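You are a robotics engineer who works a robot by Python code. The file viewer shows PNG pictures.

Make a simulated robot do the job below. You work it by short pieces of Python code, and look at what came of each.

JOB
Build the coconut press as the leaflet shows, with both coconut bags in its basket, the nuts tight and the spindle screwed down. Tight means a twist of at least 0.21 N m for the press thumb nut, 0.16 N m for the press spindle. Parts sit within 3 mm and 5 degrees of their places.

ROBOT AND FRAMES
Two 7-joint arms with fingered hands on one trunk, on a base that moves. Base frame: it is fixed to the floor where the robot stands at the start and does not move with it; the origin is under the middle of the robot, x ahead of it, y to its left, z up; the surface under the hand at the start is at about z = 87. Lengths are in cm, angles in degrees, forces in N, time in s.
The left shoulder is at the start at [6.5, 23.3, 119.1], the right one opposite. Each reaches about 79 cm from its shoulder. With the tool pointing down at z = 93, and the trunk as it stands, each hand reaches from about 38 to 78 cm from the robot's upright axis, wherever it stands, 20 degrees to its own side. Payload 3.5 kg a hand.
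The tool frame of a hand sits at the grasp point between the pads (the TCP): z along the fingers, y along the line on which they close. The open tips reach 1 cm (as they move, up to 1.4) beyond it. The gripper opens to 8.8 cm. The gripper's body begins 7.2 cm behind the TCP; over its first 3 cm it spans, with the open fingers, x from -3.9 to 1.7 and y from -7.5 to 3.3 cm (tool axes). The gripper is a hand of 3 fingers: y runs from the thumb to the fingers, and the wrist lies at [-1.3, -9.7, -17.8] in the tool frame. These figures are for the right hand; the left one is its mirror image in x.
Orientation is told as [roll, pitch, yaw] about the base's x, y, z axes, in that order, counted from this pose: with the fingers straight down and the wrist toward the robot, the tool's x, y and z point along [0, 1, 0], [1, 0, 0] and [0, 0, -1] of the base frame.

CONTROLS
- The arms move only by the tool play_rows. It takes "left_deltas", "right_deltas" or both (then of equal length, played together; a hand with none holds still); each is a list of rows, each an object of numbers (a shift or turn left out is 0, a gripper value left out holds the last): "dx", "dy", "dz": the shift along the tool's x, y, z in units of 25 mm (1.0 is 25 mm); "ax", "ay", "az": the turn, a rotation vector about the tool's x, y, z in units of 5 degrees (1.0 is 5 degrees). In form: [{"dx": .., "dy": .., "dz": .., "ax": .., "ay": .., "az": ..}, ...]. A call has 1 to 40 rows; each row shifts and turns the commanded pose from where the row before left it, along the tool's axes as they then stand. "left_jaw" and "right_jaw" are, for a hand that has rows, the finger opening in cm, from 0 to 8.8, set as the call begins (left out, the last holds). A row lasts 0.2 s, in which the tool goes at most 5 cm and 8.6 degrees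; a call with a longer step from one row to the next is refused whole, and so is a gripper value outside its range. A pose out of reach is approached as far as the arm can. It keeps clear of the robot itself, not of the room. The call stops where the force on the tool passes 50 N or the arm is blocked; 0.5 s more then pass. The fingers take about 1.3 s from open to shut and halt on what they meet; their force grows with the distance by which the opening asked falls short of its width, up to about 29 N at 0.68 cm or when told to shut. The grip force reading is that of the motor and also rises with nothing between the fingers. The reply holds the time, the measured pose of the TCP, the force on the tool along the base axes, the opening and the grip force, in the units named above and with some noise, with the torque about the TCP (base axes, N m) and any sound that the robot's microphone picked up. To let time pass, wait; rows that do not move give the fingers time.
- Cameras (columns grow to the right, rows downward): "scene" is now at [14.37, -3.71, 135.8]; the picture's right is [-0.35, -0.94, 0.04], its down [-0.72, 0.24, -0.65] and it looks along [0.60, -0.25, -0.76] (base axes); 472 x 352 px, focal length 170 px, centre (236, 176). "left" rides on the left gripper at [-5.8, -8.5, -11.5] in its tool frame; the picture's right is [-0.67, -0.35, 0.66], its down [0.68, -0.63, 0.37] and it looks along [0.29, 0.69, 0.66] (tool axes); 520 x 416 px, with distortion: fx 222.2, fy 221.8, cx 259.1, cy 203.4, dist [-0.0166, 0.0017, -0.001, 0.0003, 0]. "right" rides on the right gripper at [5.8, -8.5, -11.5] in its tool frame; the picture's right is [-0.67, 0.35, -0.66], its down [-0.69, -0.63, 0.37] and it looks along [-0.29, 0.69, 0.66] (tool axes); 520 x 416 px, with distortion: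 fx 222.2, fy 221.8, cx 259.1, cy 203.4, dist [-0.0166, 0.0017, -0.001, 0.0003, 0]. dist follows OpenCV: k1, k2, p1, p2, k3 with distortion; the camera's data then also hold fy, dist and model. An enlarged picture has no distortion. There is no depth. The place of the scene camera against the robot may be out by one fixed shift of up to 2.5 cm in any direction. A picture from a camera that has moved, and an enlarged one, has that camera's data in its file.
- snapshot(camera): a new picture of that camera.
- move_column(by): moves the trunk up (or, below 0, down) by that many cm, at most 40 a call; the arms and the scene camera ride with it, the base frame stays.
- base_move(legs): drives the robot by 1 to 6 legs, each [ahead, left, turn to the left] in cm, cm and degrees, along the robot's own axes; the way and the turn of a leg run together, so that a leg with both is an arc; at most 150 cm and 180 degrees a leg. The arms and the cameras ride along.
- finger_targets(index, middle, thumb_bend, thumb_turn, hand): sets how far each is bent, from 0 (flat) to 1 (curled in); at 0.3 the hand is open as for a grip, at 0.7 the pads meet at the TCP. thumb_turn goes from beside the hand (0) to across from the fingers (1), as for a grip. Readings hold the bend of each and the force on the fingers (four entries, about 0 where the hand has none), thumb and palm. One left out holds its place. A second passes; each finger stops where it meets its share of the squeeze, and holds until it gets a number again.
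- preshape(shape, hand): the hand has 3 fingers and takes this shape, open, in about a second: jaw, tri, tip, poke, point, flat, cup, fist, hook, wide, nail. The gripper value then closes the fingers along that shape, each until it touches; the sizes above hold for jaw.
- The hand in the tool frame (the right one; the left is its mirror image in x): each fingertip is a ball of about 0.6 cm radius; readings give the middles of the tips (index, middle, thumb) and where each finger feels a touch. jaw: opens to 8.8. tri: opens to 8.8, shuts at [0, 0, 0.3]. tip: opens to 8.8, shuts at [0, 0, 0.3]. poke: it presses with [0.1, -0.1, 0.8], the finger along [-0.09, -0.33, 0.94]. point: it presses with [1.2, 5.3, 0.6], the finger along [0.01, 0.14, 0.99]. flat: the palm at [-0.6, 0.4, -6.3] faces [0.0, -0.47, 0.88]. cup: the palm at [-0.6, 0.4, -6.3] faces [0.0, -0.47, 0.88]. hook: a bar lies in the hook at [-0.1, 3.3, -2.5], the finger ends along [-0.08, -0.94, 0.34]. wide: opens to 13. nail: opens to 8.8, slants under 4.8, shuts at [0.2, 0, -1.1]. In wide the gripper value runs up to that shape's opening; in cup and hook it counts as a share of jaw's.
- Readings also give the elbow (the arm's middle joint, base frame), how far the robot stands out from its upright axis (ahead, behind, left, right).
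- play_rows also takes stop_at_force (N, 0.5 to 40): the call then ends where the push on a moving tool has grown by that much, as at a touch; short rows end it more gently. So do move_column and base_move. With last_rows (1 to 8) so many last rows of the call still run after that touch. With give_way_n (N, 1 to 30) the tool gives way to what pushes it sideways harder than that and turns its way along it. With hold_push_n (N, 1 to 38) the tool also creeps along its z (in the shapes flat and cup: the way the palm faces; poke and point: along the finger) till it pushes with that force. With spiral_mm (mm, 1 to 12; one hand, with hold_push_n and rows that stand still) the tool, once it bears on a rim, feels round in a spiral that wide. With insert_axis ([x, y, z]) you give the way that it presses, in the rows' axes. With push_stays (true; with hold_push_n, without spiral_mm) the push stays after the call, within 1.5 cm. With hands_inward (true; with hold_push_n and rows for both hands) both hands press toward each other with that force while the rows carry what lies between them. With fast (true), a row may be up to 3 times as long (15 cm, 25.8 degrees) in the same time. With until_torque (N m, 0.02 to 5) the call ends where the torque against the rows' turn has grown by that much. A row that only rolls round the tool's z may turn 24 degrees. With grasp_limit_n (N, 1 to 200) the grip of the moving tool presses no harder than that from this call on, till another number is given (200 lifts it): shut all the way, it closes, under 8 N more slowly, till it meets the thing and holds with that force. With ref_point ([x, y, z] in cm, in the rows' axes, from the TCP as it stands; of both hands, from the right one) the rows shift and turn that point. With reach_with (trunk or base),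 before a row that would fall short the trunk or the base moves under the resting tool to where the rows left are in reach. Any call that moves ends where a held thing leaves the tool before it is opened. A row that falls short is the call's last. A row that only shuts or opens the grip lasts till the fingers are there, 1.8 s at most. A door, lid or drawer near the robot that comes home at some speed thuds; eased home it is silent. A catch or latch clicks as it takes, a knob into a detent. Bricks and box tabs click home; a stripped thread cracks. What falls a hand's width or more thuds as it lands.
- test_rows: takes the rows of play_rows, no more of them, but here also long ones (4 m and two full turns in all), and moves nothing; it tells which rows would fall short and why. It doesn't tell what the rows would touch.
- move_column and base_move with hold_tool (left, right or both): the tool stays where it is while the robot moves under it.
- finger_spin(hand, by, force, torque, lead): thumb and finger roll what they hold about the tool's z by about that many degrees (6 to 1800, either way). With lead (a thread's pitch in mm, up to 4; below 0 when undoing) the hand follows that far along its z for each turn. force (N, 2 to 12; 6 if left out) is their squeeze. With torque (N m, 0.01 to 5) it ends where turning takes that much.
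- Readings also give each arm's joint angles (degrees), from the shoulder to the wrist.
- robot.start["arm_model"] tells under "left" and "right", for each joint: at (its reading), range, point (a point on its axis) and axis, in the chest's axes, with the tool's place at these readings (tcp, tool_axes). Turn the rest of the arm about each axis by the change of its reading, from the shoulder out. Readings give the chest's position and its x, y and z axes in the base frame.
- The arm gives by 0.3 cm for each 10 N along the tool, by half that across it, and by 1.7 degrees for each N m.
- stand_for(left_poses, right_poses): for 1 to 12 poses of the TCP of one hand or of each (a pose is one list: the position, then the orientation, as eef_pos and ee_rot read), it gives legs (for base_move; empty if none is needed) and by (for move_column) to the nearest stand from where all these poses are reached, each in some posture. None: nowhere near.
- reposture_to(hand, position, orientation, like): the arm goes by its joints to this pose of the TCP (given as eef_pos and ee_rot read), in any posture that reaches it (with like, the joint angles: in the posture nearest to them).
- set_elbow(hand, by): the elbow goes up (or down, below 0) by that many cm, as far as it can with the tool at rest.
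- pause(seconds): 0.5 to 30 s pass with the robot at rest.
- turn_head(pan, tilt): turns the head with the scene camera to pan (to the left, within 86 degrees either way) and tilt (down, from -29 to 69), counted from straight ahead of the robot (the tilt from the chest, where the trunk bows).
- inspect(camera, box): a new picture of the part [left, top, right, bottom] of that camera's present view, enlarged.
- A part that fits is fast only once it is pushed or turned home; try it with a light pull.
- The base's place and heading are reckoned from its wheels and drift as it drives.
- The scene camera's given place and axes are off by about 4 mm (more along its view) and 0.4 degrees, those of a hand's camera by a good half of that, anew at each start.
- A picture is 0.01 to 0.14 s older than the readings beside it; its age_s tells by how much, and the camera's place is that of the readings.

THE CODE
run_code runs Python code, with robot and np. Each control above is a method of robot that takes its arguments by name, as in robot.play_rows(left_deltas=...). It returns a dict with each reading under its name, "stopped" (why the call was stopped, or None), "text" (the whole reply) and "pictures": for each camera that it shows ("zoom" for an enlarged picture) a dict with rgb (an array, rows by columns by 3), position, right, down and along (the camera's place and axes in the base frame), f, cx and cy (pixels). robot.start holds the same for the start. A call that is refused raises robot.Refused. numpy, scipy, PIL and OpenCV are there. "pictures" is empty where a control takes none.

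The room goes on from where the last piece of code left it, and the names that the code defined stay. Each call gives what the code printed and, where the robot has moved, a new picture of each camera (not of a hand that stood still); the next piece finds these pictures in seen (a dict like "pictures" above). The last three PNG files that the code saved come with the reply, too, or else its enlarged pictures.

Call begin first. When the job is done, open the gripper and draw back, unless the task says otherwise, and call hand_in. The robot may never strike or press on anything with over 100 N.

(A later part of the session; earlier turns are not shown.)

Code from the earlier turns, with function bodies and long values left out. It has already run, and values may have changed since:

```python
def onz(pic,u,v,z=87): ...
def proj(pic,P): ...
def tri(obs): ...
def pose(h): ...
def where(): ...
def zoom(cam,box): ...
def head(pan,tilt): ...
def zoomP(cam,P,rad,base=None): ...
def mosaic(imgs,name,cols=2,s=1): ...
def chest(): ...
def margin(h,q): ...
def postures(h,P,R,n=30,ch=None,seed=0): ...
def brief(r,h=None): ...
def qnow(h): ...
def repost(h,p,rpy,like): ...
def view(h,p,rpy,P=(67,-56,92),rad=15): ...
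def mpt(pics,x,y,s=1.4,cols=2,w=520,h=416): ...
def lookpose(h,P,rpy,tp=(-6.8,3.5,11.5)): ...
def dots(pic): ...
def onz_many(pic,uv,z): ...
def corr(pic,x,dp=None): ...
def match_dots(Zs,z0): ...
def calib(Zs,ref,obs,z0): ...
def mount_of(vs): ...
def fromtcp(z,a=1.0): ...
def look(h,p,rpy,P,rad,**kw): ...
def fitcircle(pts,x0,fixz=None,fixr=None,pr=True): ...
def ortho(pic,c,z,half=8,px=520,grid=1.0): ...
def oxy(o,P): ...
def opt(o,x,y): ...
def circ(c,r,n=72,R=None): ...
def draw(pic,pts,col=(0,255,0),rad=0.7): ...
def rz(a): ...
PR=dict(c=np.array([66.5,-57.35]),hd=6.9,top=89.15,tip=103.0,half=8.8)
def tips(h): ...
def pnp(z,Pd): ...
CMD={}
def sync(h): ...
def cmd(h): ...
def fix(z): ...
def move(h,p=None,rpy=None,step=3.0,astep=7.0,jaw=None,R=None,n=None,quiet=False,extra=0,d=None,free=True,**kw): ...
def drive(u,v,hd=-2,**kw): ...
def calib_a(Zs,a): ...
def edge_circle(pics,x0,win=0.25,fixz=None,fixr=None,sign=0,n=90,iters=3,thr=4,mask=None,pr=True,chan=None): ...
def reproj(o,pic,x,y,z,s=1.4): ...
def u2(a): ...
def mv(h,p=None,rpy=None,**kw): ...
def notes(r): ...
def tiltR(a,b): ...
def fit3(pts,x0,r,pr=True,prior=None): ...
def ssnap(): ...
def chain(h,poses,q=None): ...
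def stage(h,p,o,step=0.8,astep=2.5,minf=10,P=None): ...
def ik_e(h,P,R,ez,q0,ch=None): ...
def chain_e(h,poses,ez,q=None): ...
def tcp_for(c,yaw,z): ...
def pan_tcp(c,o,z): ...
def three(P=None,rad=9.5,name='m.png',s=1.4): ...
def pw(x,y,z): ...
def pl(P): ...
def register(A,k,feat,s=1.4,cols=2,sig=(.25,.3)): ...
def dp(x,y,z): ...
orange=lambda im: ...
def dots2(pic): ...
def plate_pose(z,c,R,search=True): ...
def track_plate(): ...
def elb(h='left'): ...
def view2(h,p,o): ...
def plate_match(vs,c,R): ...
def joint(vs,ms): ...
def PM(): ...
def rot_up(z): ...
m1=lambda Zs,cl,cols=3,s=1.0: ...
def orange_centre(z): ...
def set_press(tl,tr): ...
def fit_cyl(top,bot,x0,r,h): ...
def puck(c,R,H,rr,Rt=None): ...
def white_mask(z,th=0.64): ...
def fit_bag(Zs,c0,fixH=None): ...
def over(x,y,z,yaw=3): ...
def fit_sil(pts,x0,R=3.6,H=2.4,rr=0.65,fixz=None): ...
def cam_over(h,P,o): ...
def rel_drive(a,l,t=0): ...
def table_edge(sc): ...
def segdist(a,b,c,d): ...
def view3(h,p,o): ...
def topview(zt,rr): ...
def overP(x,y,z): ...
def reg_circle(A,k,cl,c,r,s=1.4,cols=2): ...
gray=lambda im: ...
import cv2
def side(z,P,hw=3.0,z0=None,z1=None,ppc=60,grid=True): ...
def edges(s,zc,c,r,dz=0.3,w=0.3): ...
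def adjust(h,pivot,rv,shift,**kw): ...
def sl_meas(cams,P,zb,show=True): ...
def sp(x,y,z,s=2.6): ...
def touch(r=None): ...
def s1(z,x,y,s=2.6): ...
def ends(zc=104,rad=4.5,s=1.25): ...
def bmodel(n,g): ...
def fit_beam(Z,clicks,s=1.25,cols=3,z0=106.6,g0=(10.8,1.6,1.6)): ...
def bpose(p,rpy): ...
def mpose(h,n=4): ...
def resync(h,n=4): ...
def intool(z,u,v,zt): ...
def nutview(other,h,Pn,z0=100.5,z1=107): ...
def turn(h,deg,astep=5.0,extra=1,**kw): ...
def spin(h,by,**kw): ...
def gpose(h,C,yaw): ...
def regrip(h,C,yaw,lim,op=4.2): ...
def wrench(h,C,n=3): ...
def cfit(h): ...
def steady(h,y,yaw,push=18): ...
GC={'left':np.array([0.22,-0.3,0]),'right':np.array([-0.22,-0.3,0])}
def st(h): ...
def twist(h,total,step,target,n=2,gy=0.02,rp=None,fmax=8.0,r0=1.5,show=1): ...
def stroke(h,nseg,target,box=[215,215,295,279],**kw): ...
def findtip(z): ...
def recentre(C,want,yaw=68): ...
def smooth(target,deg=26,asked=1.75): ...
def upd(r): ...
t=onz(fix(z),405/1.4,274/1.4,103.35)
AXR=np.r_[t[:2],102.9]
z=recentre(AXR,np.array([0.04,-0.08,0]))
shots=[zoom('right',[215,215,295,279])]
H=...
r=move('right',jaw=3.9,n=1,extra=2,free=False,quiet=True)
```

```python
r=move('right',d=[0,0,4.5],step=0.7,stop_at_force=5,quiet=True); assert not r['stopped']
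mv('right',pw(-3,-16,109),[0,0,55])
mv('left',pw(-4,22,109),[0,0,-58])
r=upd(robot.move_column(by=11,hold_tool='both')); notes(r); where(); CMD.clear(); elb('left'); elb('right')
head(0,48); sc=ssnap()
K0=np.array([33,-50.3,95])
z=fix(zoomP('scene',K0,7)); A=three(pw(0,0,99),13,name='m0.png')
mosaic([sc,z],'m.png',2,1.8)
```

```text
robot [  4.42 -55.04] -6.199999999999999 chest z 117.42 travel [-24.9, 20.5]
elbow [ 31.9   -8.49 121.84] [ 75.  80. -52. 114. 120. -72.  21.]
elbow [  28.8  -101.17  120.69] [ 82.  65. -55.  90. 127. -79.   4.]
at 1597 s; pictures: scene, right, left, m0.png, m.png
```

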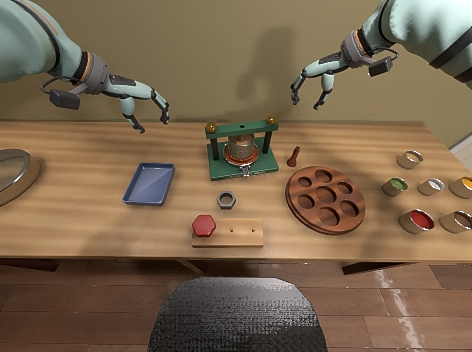

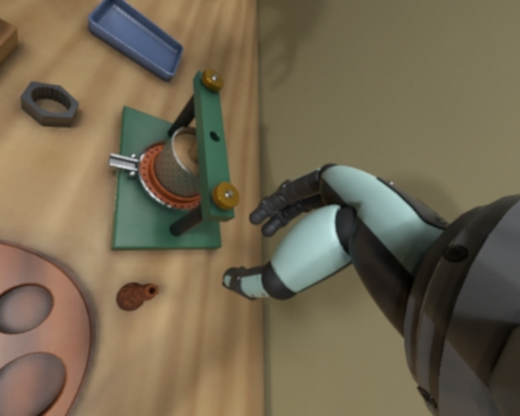

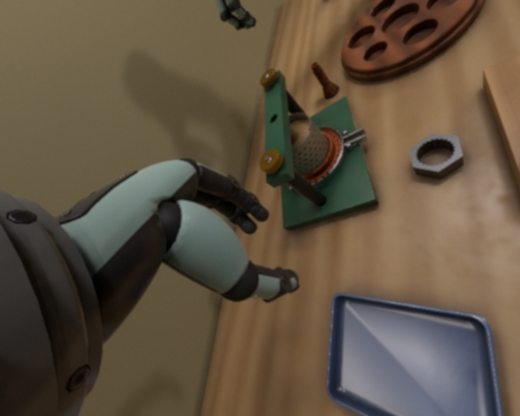

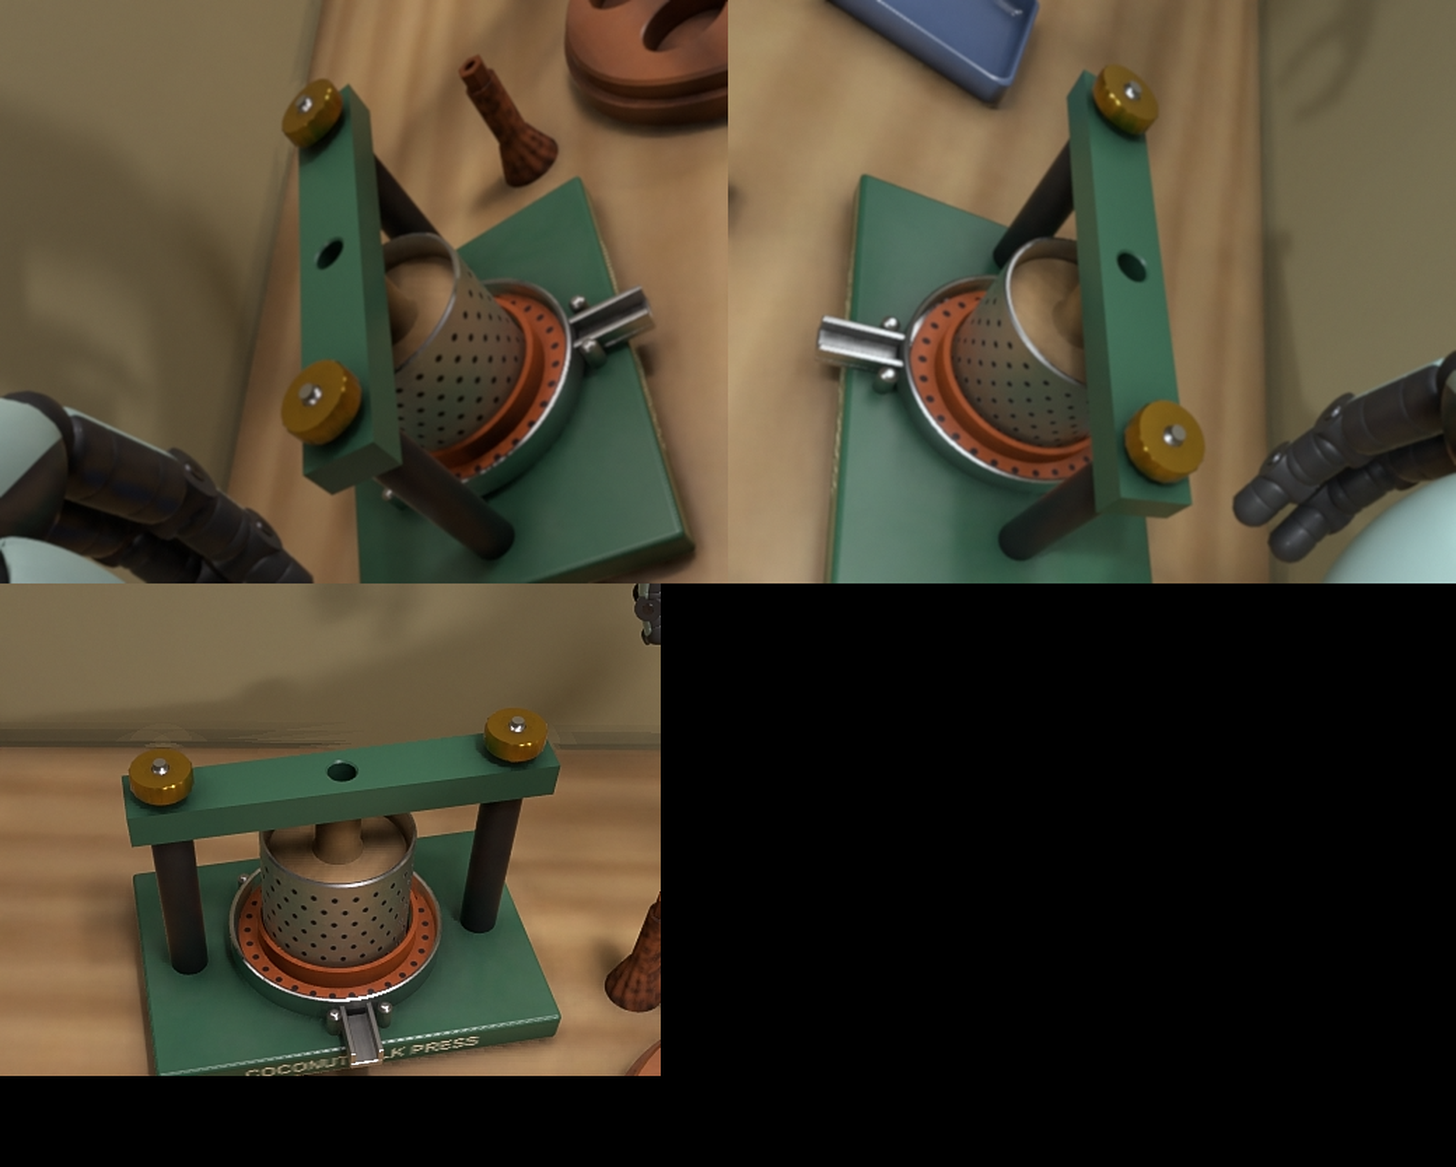

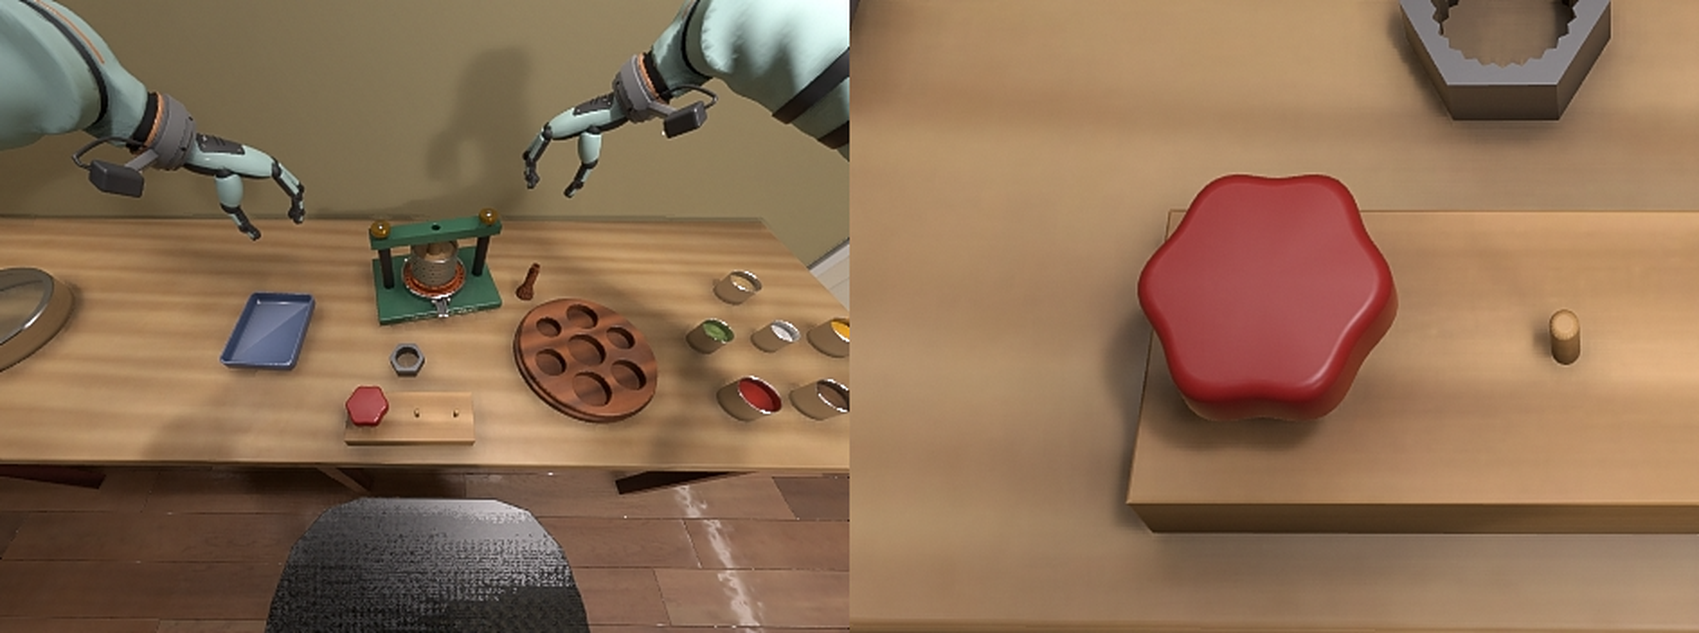

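```python
TL=[mpt(A,*q) for q in ((307,392),(1135,88),(160,763))]; TR=[mpt(A,*q) for q in ((303,102),(1177,433),(517,721))]
for T in (TL,TR): print(pl(tri(T[:2])[0]),[pl(onz(*t,z=103.35)) for t in T])
set_press([onz(*t,z=103.35) for t in TL[:2]],[onz(*t,z=103.35) for t in TR[:2]])
Kc=onz(z,(1265-849.6)/1.8,285/1.8,95); print(Kc)
rel_drive(-5,0)
chain('left',[([42,-42,107],[0,0,-62]),(Kc+[0,0,6],[0,0,-66]),(Kc+[0,0,-0.5],[0,0,-66])])
mv('left',[42,-42,107],[0,0,-62],jaw=7.0); r=move('left',Kc+[0,0,6],[0,0,-66],step=2,extra=2); elb('left')
mv('right',[44,-68,106],[0,0,85],extra=1); elb('right')
A=three(Kc+[0,0,-2],6)
```

```text
[  0.08   8.84 103.38] [array([  0.14,   8.79, 103.35]), array([  0.07,   8.86, 103.35]), array([ -0.47,   8.67, 103.35])]
[  0.07  -8.71 103.33] [array([  0.06,  -8.67, 103.35]), array([  0.05,  -8.72, 103.35]), array([ -0.39,  -8.87, 103.35])]
press [ 59.46 -61.8 ] 4.36 half 8.76
[ 33.06 -50.08  95.  ]
robot [ -0.56 -54.62] -6.0 chest z 117.37 travel [-25.0, 20.4]
[ 42 -42 107] [0, 0, -62] [ 74.  82. -52. 127. 114. -68.  28.] 0.0 17 elb [ 26.  -7. 122.] wr [ 39. -33. 125.]
[ 33.06 -50.08 101.  ] [0, 0, -66] [ 72.  65. -58. 143.  90. -74.  57.] 0.01 1 elb [ 32. -12. 117.] wr [ 30. -41. 119.]
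[ 33.06 -50.08  94.5 ] [0, 0, -66] [ 61.  61. -62. 141.  76. -72.  55.] 0.0 3 elb [ 31. -12. 112.] wr [ 30. -41. 112.]
left pos [ 33.27 -50.07 101.09] rot [  0.1   0.3 -65.9] F [0.15 0.16 0.1 ] T [-0.01  0.05 -0.02] gap 7.1 gf 0.1 ff [0.1, 0.0, 0.0, 0.1, 0.1, 0.0] q [ 75  67 -60 144  90 -72  59]
elbow [ 31.56 -12.03 117.92] [ 75.  67. -60. 144.  90. -72.  59.]
elbow [ 25.73 -99.09 118.07] [ 78.  58. -53. 103. 134. -83.  -8.]
at 1604 s; pictures: scene, right, left, m.png
```

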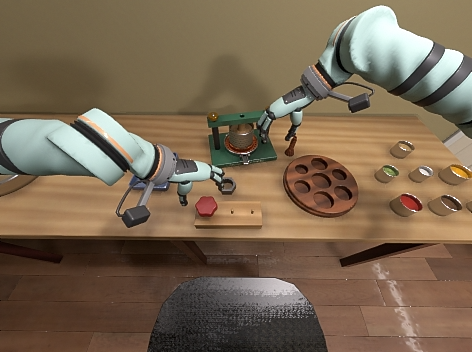

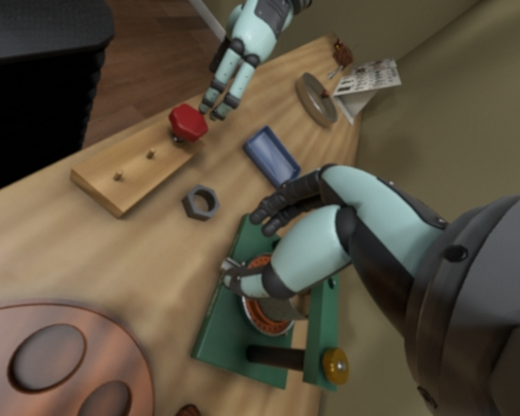

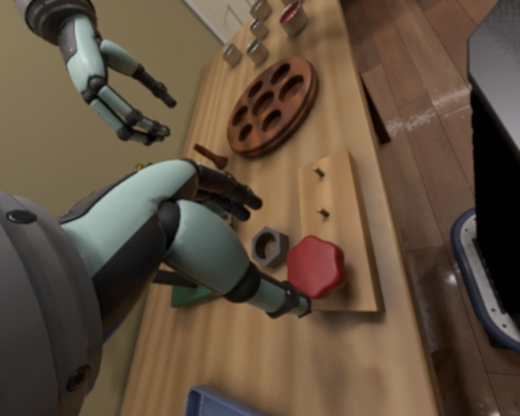

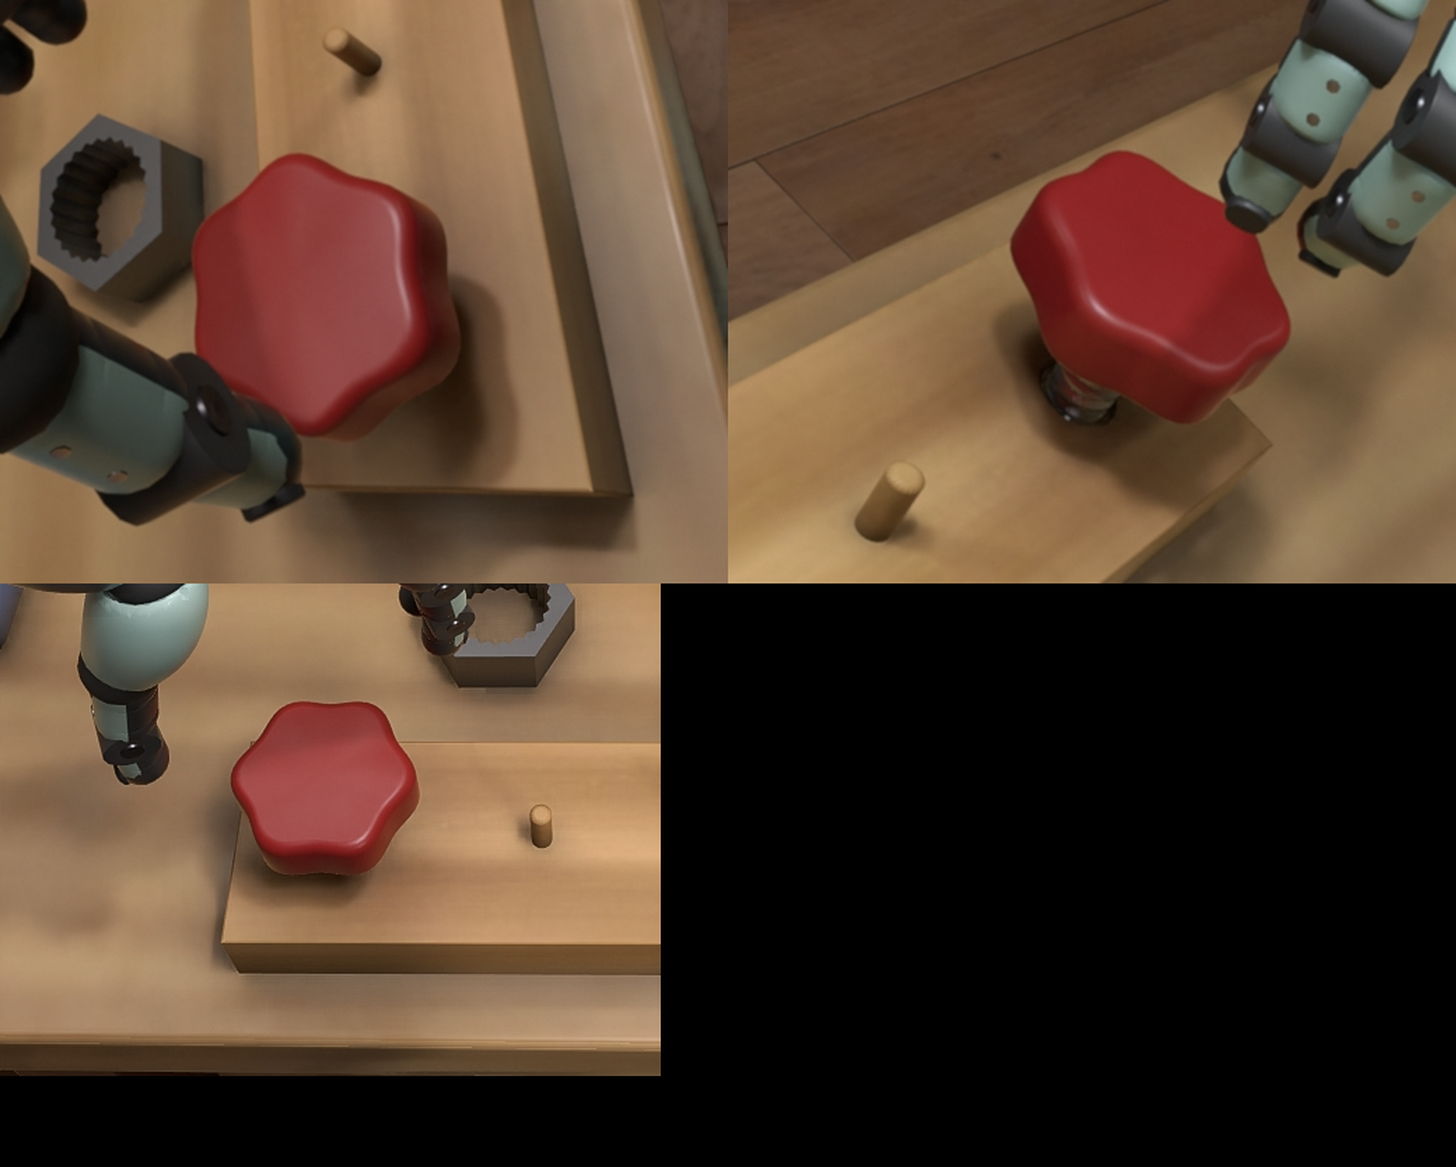

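```python
from scipy.optimize import minimize
def redmask(z):
    im=cv2.GaussianBlur(z['rgb'],(0,0),0.8).astype(float); R_,G_,B_=im[...,0],im[...,1],im[...,2]
    m=((R_>1.55*G_)&(G_-B_<0.06*R_+4)&(R_>45)).astype(np.uint8)
    n,lab,stt,cen=cv2.connectedComponentsWithStats(m); k=1+np.argmax(stt[1:,4]); m=(lab==k).astype(np.uint8)
    cs,_=cv2.findContours(m,cv2.RETR_EXTERNAL,cv2.CHAIN_APPROX_NONE); m=np.zeros_like(m); cv2.drawContours(m,cs,-1,1,-1); return m
def knob_pts(x,dz,shr=0):
    cx,cy,zt,phi,R0,a=x[:6]; th=np.radians(np.arange(0,360,5.)); rr=R0+a*np.cos(6*(th-np.radians(phi)))-shr
    return np.stack([cx+rr*np.cos(th),cy+rr*np.sin(th),np.full_like(th,zt-dz)],1)
def knob_mask(z,x):
    m=np.zeros(z['rgb'].shape[:2],np.uint8); t=x[6]
    for dz,shr in [(0,.25),(.08,.08)]+[(d,0) for d in np.linspace(.25,t-.25,10)]+[(t-.08,.08),(t,.25)]:
        cv2.fillPoly(m,[np.round(proj(z,knob_pts(x,dz,shr))*16).astype(np.int32)],255,cv2.LINE_AA,4)
    return m/255.
def fit_knob(A,x0,free=range(7),wts=None):
    M=[redmask(z) for z in A]; x0=np.array(x0,float); free=list(free); sc_=np.array([.2,.2,.2,4,.1,.05,.2])[free]
    def f(y):
        x=x0.copy(); x[free]+=y*sc_
        return sum(w*abs(knob_mask(z,x)-m).sum()/m.sum() for z,m,w in zip(A,M,wts or [1]*len(A)))
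    y=np.zeros(len(free))
    for it in range(2):
        s=minimize(f,y,method='Nelder-Mead',options=dict(initial_simplex=y+np.vstack([np.zeros(len(free)),np.eye(len(free))*(1 if it==0 else .4)]),xatol=0.02,fatol=1e-4,maxfev=500)); y=s.x
    x=x0.copy(); x[free]+=y*sc_; print('knob',x,'err',round(s.fun,3)); return x
xk=fit_knob(A,[33.1,-50.1,95,24,2.45,0.17,1.8],wts=[1,1,0.5])
mosaic([draw(draw(z,knob_pts(xk,0.25)),knob_pts(xk,xk[6]-.25),(0,200,255)) for z in A],'m.png',2,1.4)
print(fit_knob(A[:1],xk,free=[0,1,3]))
print(onz(*mpt(A,1080,395),z=89.55))
```

```text
knob [ 33.62 -49.93  95.    23.43   2.46   0.16   1.82] err 0.21
knob [ 33.77 -49.97  95.    23.02   2.46   0.16   1.82] err 0.065
[ 33.77 -49.97  95.    23.02   2.46   0.16   1.82]
[ 33.65 -49.37  89.55]
at 1604 s; pictures: m.png
```

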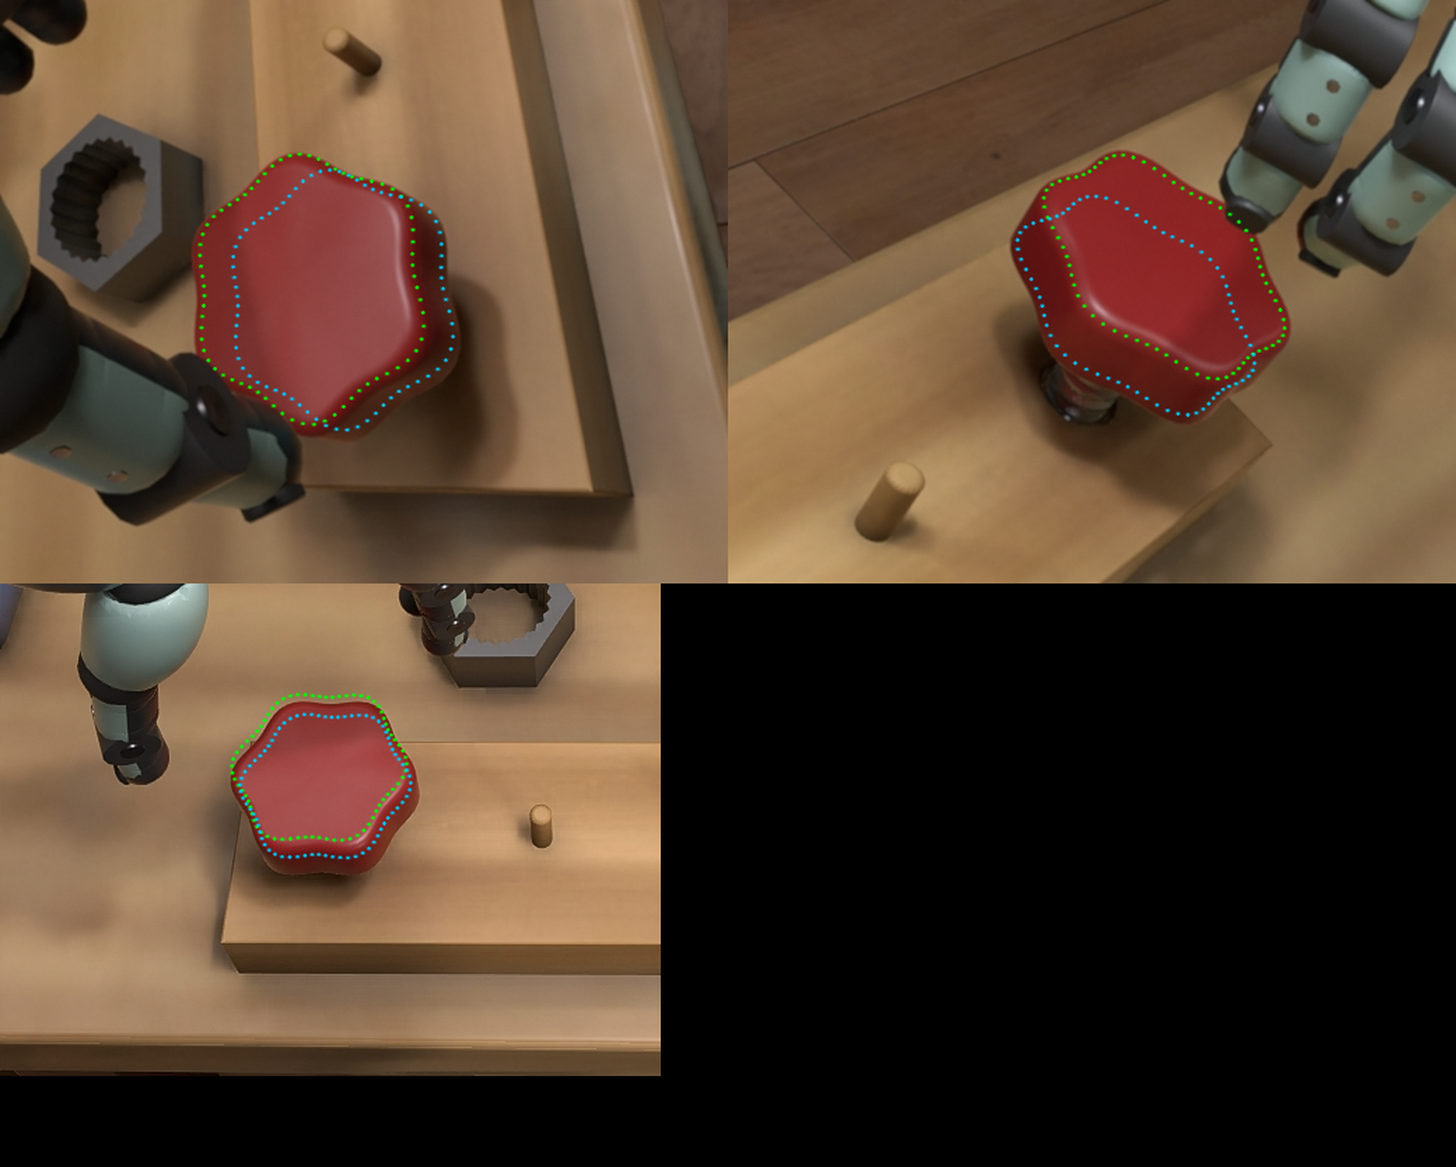

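```python
Kc=np.array([33.7,-49.93,94.35]); GC['left']=np.array([0.13,-0.15,0])
mv('left',gpose('left',Kc+[0,0,3],-66.6),[0,0,-66.6],step=1,jaw=6.4,extra=1)
r=move('left',gpose('left',Kc,-66.6),[0,0,-66.6],step=0.5,stop_at_force=3,extra=2); st('left')
assert not r['stopped']
r=move('left',jaw=0,n=1,extra=4,grasp_limit_n=12,free=False,quiet=True); st('left')
A=three(Kc+[0,0,-1],6)
```

```text
left pos [ 33.73 -50.1   94.28] rot [ -0.2   0.  -66.8] F [-0.64 -0.56 -0.3 ] T [ 0.01  0.01 -0.02] gap 6.52 gf 0.1 ff [0.0, 0.0, 0.0, 0.0, 0.0, 0.0] q [ 63  63 -64 141  75 -69  54]
  pos [-24.77  13.62  94.28] F [-0.64 -0.56 -0.3 ] Tz -0.02 gap 6.52 gf 0.1 ff [0.0, 0.0, 0.0, 0.0, 0.0, 0.0] tips [[-0.53, 3.66, 0.47], [0.92, 3.72, 0.28], [-0.02, -3.73, 0.32]] []
  pos [-24.79  13.56  94.32] F [-0.13  0.91  1.3 ] Tz -0.01 gap 4.76 gf 11.8 ff [7.0, 4.4, 0.0, 0.0, 12.1, 0.0] tips [[-0.58, 2.78, 0.35], [0.99, 2.7, 0.34], [-0.07, -3.28, 0.37]] ['touch: [[-0.54, 2.54, 0.4], [0.89, 2.39, 0.39], [0.03, -2.85, 0.37]]']
at 1609 s; pictures: scene, left, m.png
```

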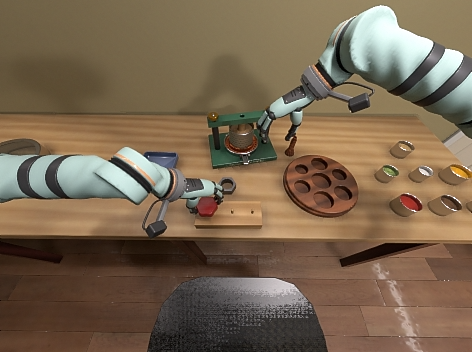

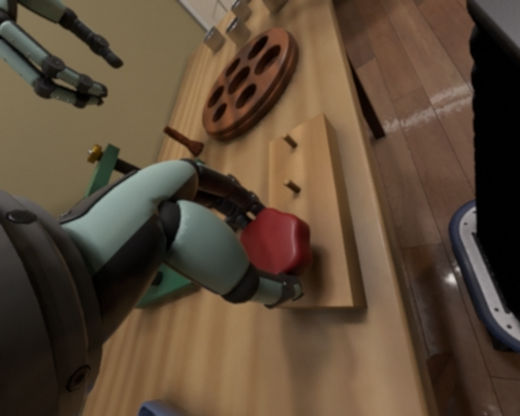

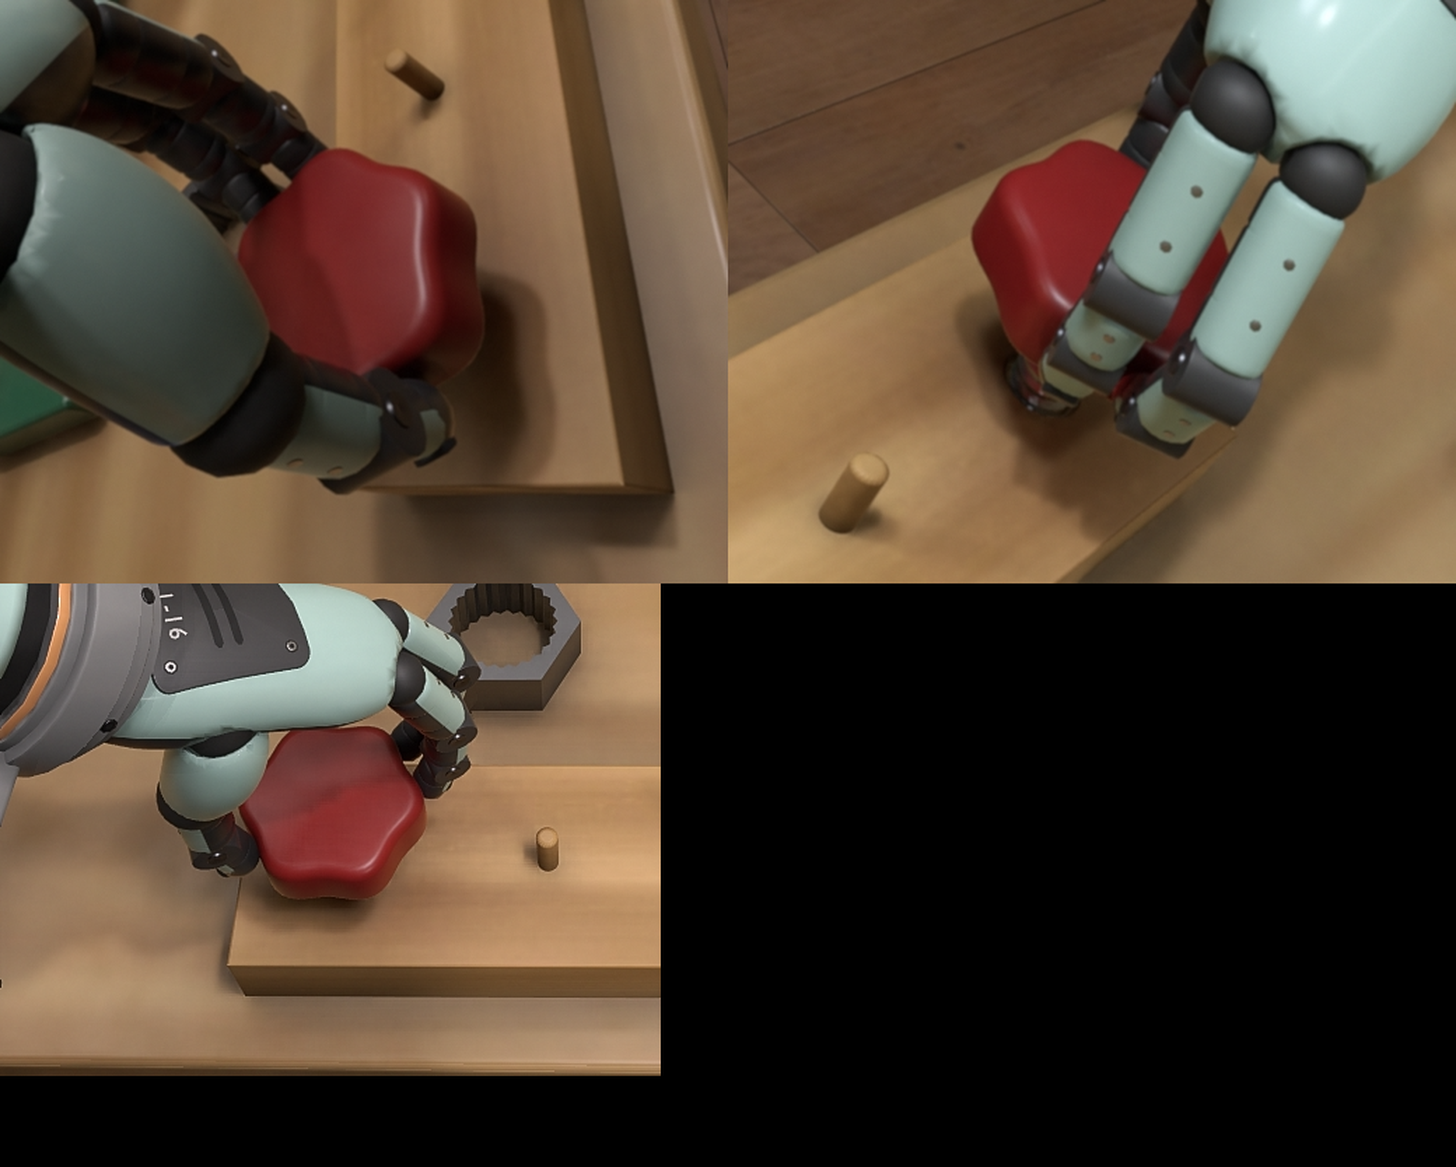

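```python
r=move('left',d=[0,0,4.5],step=0.5,stop_at_force=5,extra=2,free=False); st('left')
A=three(Kc+[0,0,1],7)
chain('left',[([38,-51,103],[0,0,-64]),([46,-55,110],[0,0,-55]),(pw(-4,2,110),[0,0,-45]),(pw(0,0,108),[0,0,-40]),(pw(0,0,106),[0,0,10]),(pw(0,0,106),[0,0,-40]),(pw(0,0,106),[0,0,-95])])
```

```text
left pos [ 33.62 -50.09  98.94] rot [ -0.2   0.  -66.8] F [-0.82 -0.09 -1.5 ] T [-0.01  0.01  0.02] gap 4.73 gf 11.7 ff [7.5, 4.0, 0.0, 0.1, 11.6, 0.1] q [ 71  66 -62 143  85 -70  55]
  pos [-24.88  13.64  98.94] F [-0.82 -0.09 -1.5 ] Tz 0.02 gap 4.73 gf 11.7 ff [7.5, 4.0, 0.0, 0.1, 11.6, 0.1] tips [[-0.44, 2.78, 0.4], [0.99, 2.7, 0.34], [-0.12, -3.32, 0.34]] ['touch: [[-0.5, 2.49, 0.38], [0.87, 2.33, 0.38], [-0.04, -2.86, 0.23]]']
[ 38 -51 103] [0, 0, -64] [ 78.  65. -59. 133.  96. -72.  51.] 0.0 11 elb [ 33. -13. 119.] wr [ 35. -42. 121.]
[ 46 -55 110] [0, 0, -55] [ 91.  56. -60. 113. 105. -79.  54.] 0.0 31 elb [ 36. -19. 123.] wr [ 41. -46. 128.]
[ 55.32 -60.11 110.  ] [0, 0, -45] [ 96.  41. -64.  87. 100. -80.  52.] 0.0 57 elb [ 38. -26. 122.] wr [ 49. -52. 128.]
[ 59.46 -61.8  108.  ] [0, 0, -40] [ 96.  34. -65.  74.  97. -77.  50.] 0.0 57 elb [ 39. -30. 121.] wr [ 53. -55. 126.]
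[ 59.46 -61.8  106.  ] [0, 0, 10] [106.  25. -83.  69.  97. -98. 115.] 0.01 48 elb [ 38. -36. 125.] wr [ 50. -62. 124.]
[ 59.46 -61.8  106.  ] [0, 0, -40] [ 94.  34. -67.  74.  94. -75.  50.] 0.01 57 elb [ 39. -30. 120.] wr [ 53. -55. 124.]
[ 59.46 -61.8  106.  ] [0, 0, -95] [ 91.  19. -43.  40. 124. -99. -23.] 0.02 38 elb [ 38. -36. 118.] wr [ 62. -52. 124.]
at 1612 s; pictures: scene, left, m.png
```

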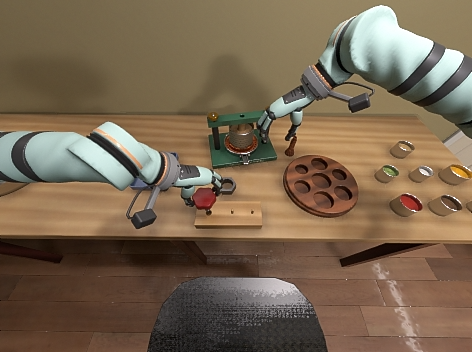

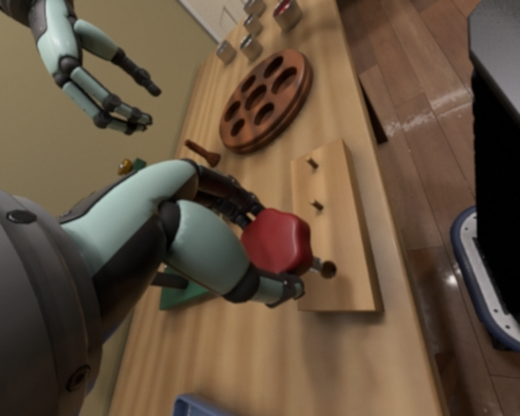

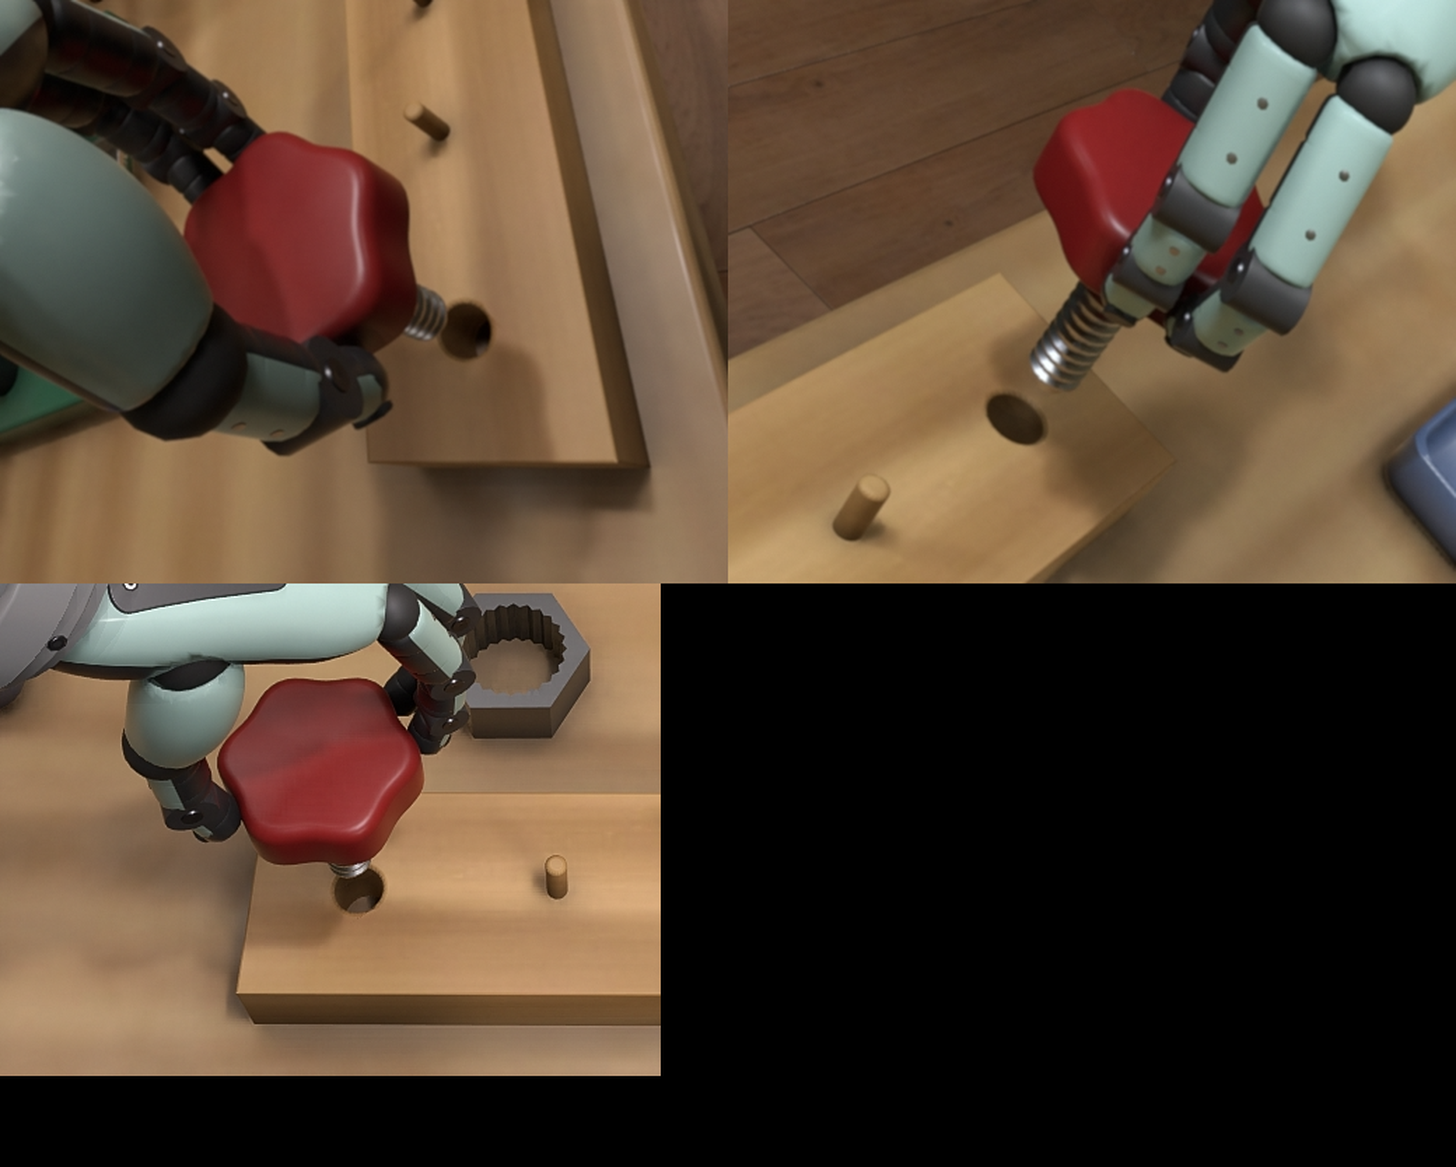

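```python
mv('right',pw(-3,-19,107),[0,0,66]); elb('right')
mv('left',[38,-51,103.5],[0,0,-64],step=1.2,astep=3)
mv('left',[46,-55,110.5],[0,0,-55],step=1.2,astep=3)
mv('left',pw(-4,2,111),[0,0,-45],step=1.2,astep=3)
GC['left']=np.array([0.05,-0.17,0])
r=move('left',gpose('left',pw(0,0,110),-40),[0,0,-40],step=0.7,astep=2,extra=3); st('left')
Ph=pw(0,0,101.6)
def spview(z0=99.5,z1=110,ppc=70,cams=('right','scene','left')):
    A=[fix(zoomP(c,Ph+[0,0,3],5.5)) for c in cams]
    Ss=[side(a,Ph,4,z0,z1,ppc) for a in A]
    mosaic(Ss,'m.png',3,1.0); print([(rz(-PR['hd'])@s['e'])[:2] for s in Ss]); return A,Ss
A,Ss=spview()
```

```text
elbow [ 27.21 -96.88 118.79] [ 82.  54. -52.  62. 137. -93. -19.]
left pos [ 59.53 -62.03 110.02] rot [ -0.1   0.  -40.1] F [ 0.29  0.64 -1.9 ] T [ 0.03 -0.01  0.01] gap 4.71 gf 12.0 ff [7.6, 4.4, 0.0, 0.1, 11.7, 0.0] q [ 98  35 -65  74 100 -79  50]
  pos [  0.05  -0.24 110.02] F [ 0.29  0.64 -1.9 ] Tz 0.01 gap 4.71 gf 12.0 ff [7.6, 4.4, 0.0, 0.1, 11.7, 0.0] tips [[-0.51, 2.78, 0.36], [0.81, 2.83, 0.42], [-0.05, -3.24, 0.27]] ['touch: [[-0.48, 2.5, 0.46], [0.81, 2.42, 0.4], [-0.01, -2.78, 0.28]]']
[array([ 0.89, -0.46]), array([-0.21, -0.98]), array([-0.17, -0.99])]
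at 1623 s; pictures: scene, right, left, m.png
```

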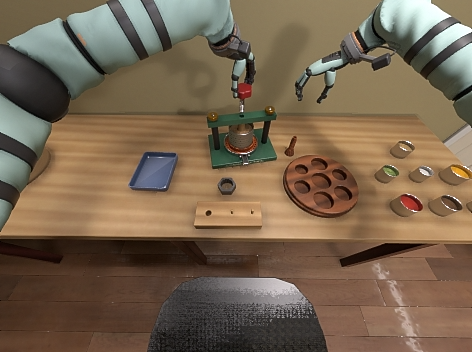

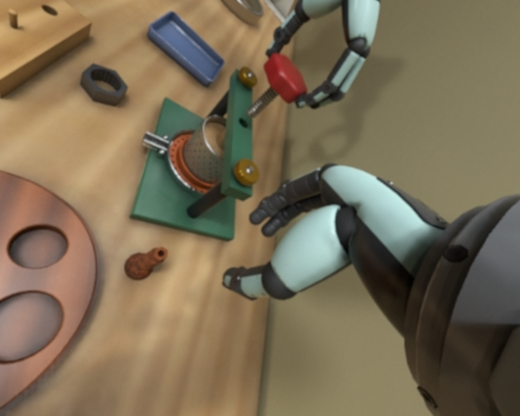

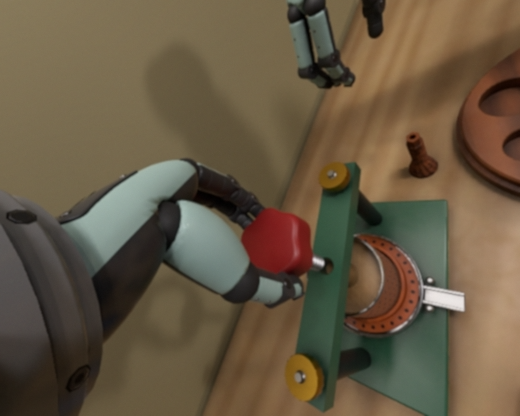

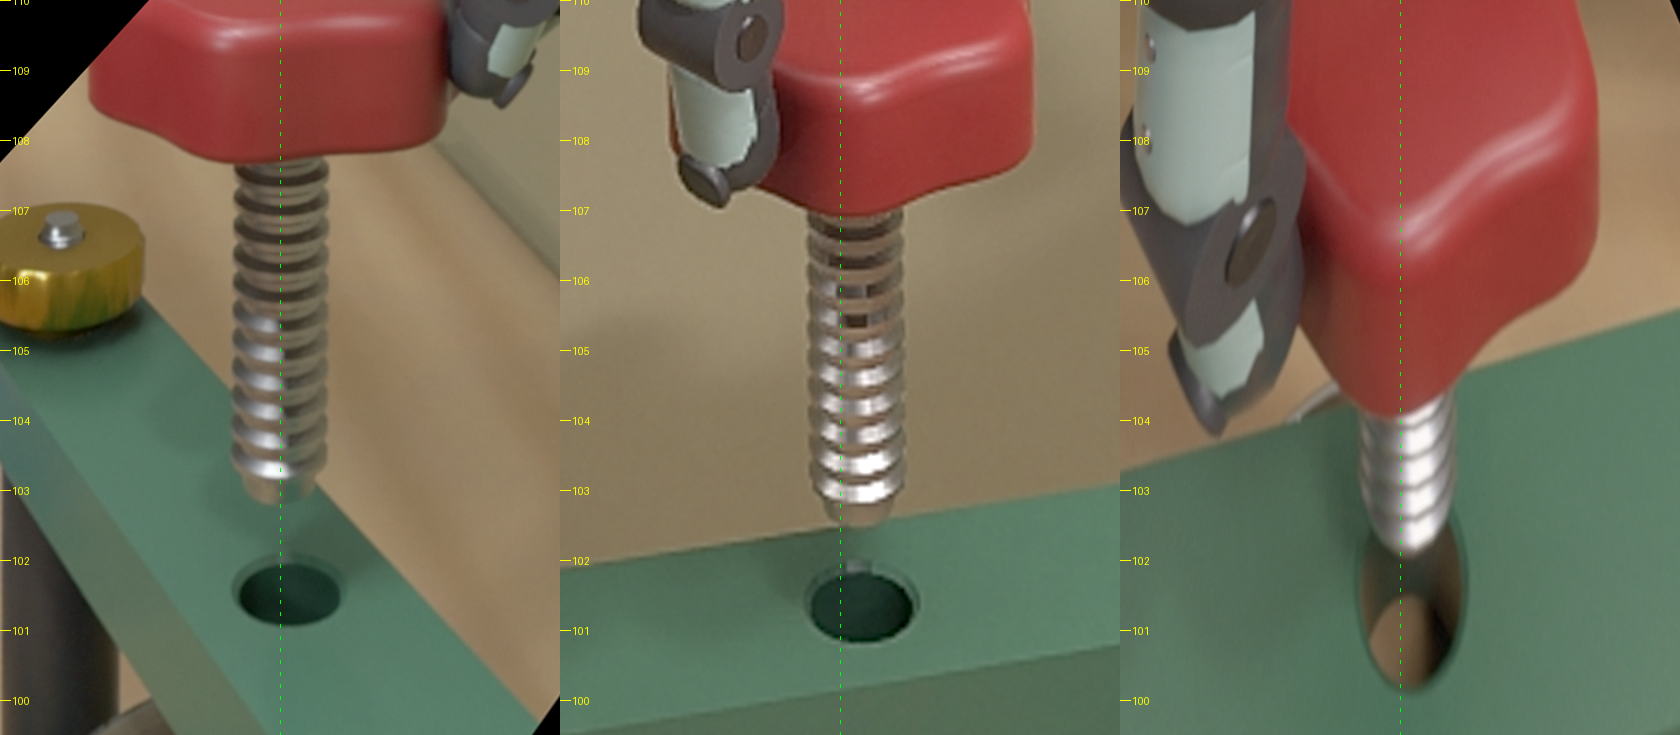

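```python
st('left')
```

```text
  pos [  0.05  -0.24 110.02] F [ 0.29  0.64 -1.9 ] Tz 0.01 gap 4.71 gf 12.0 ff [7.6, 4.4, 0.0, 0.1, 11.7, 0.0] tips [[-0.51, 2.78, 0.36], [0.81, 2.83, 0.42], [-0.05, -3.24, 0.27]] ['touch: [[-0.48, 2.5, 0.46], [0.81, 2.42, 0.4], [-0.01, -2.78, 0.28]]']
at 1623 s; pictures: none, as the robot has not moved
```

```python
adjust('left',Ph,[0,0,0],[0.11,-0.09,-0.9],stop_at_force=3)
st('left')
A,Ss=spview()
```

```text
left pos [ 59.79 -62.07 109.1 ] rot [ -0.1   0.  -40.1] F [-0.28 -0.11 -2.  ] T [-0.02  0.   -0.02] gap 4.71 gf 12.5 ff [7.5, 4.4, 0.0, 0.0, 11.8, 0.1] q [ 97  35 -66  74  99 -78  50]
  pos [  0.31  -0.3  109.1 ] F [-0.28 -0.11 -2.  ] Tz -0.02 gap 4.71 gf 12.5 ff [7.5, 4.4, 0.0, 0.0, 11.8, 0.1] tips [[-0.51, 2.78, 0.36], [0.81, 2.83, 0.42], [-0.05, -3.24, 0.27]] ['touch: [[-0.55, 2.56, 0.39], [0.87, 2.38, 0.39], [-0.06, -2.74, 0.28]]']
[array([ 0.89, -0.46]), array([-0.21, -0.98]), array([-0.16, -0.99])]
at 1624 s; pictures: scene, left, m.png
```

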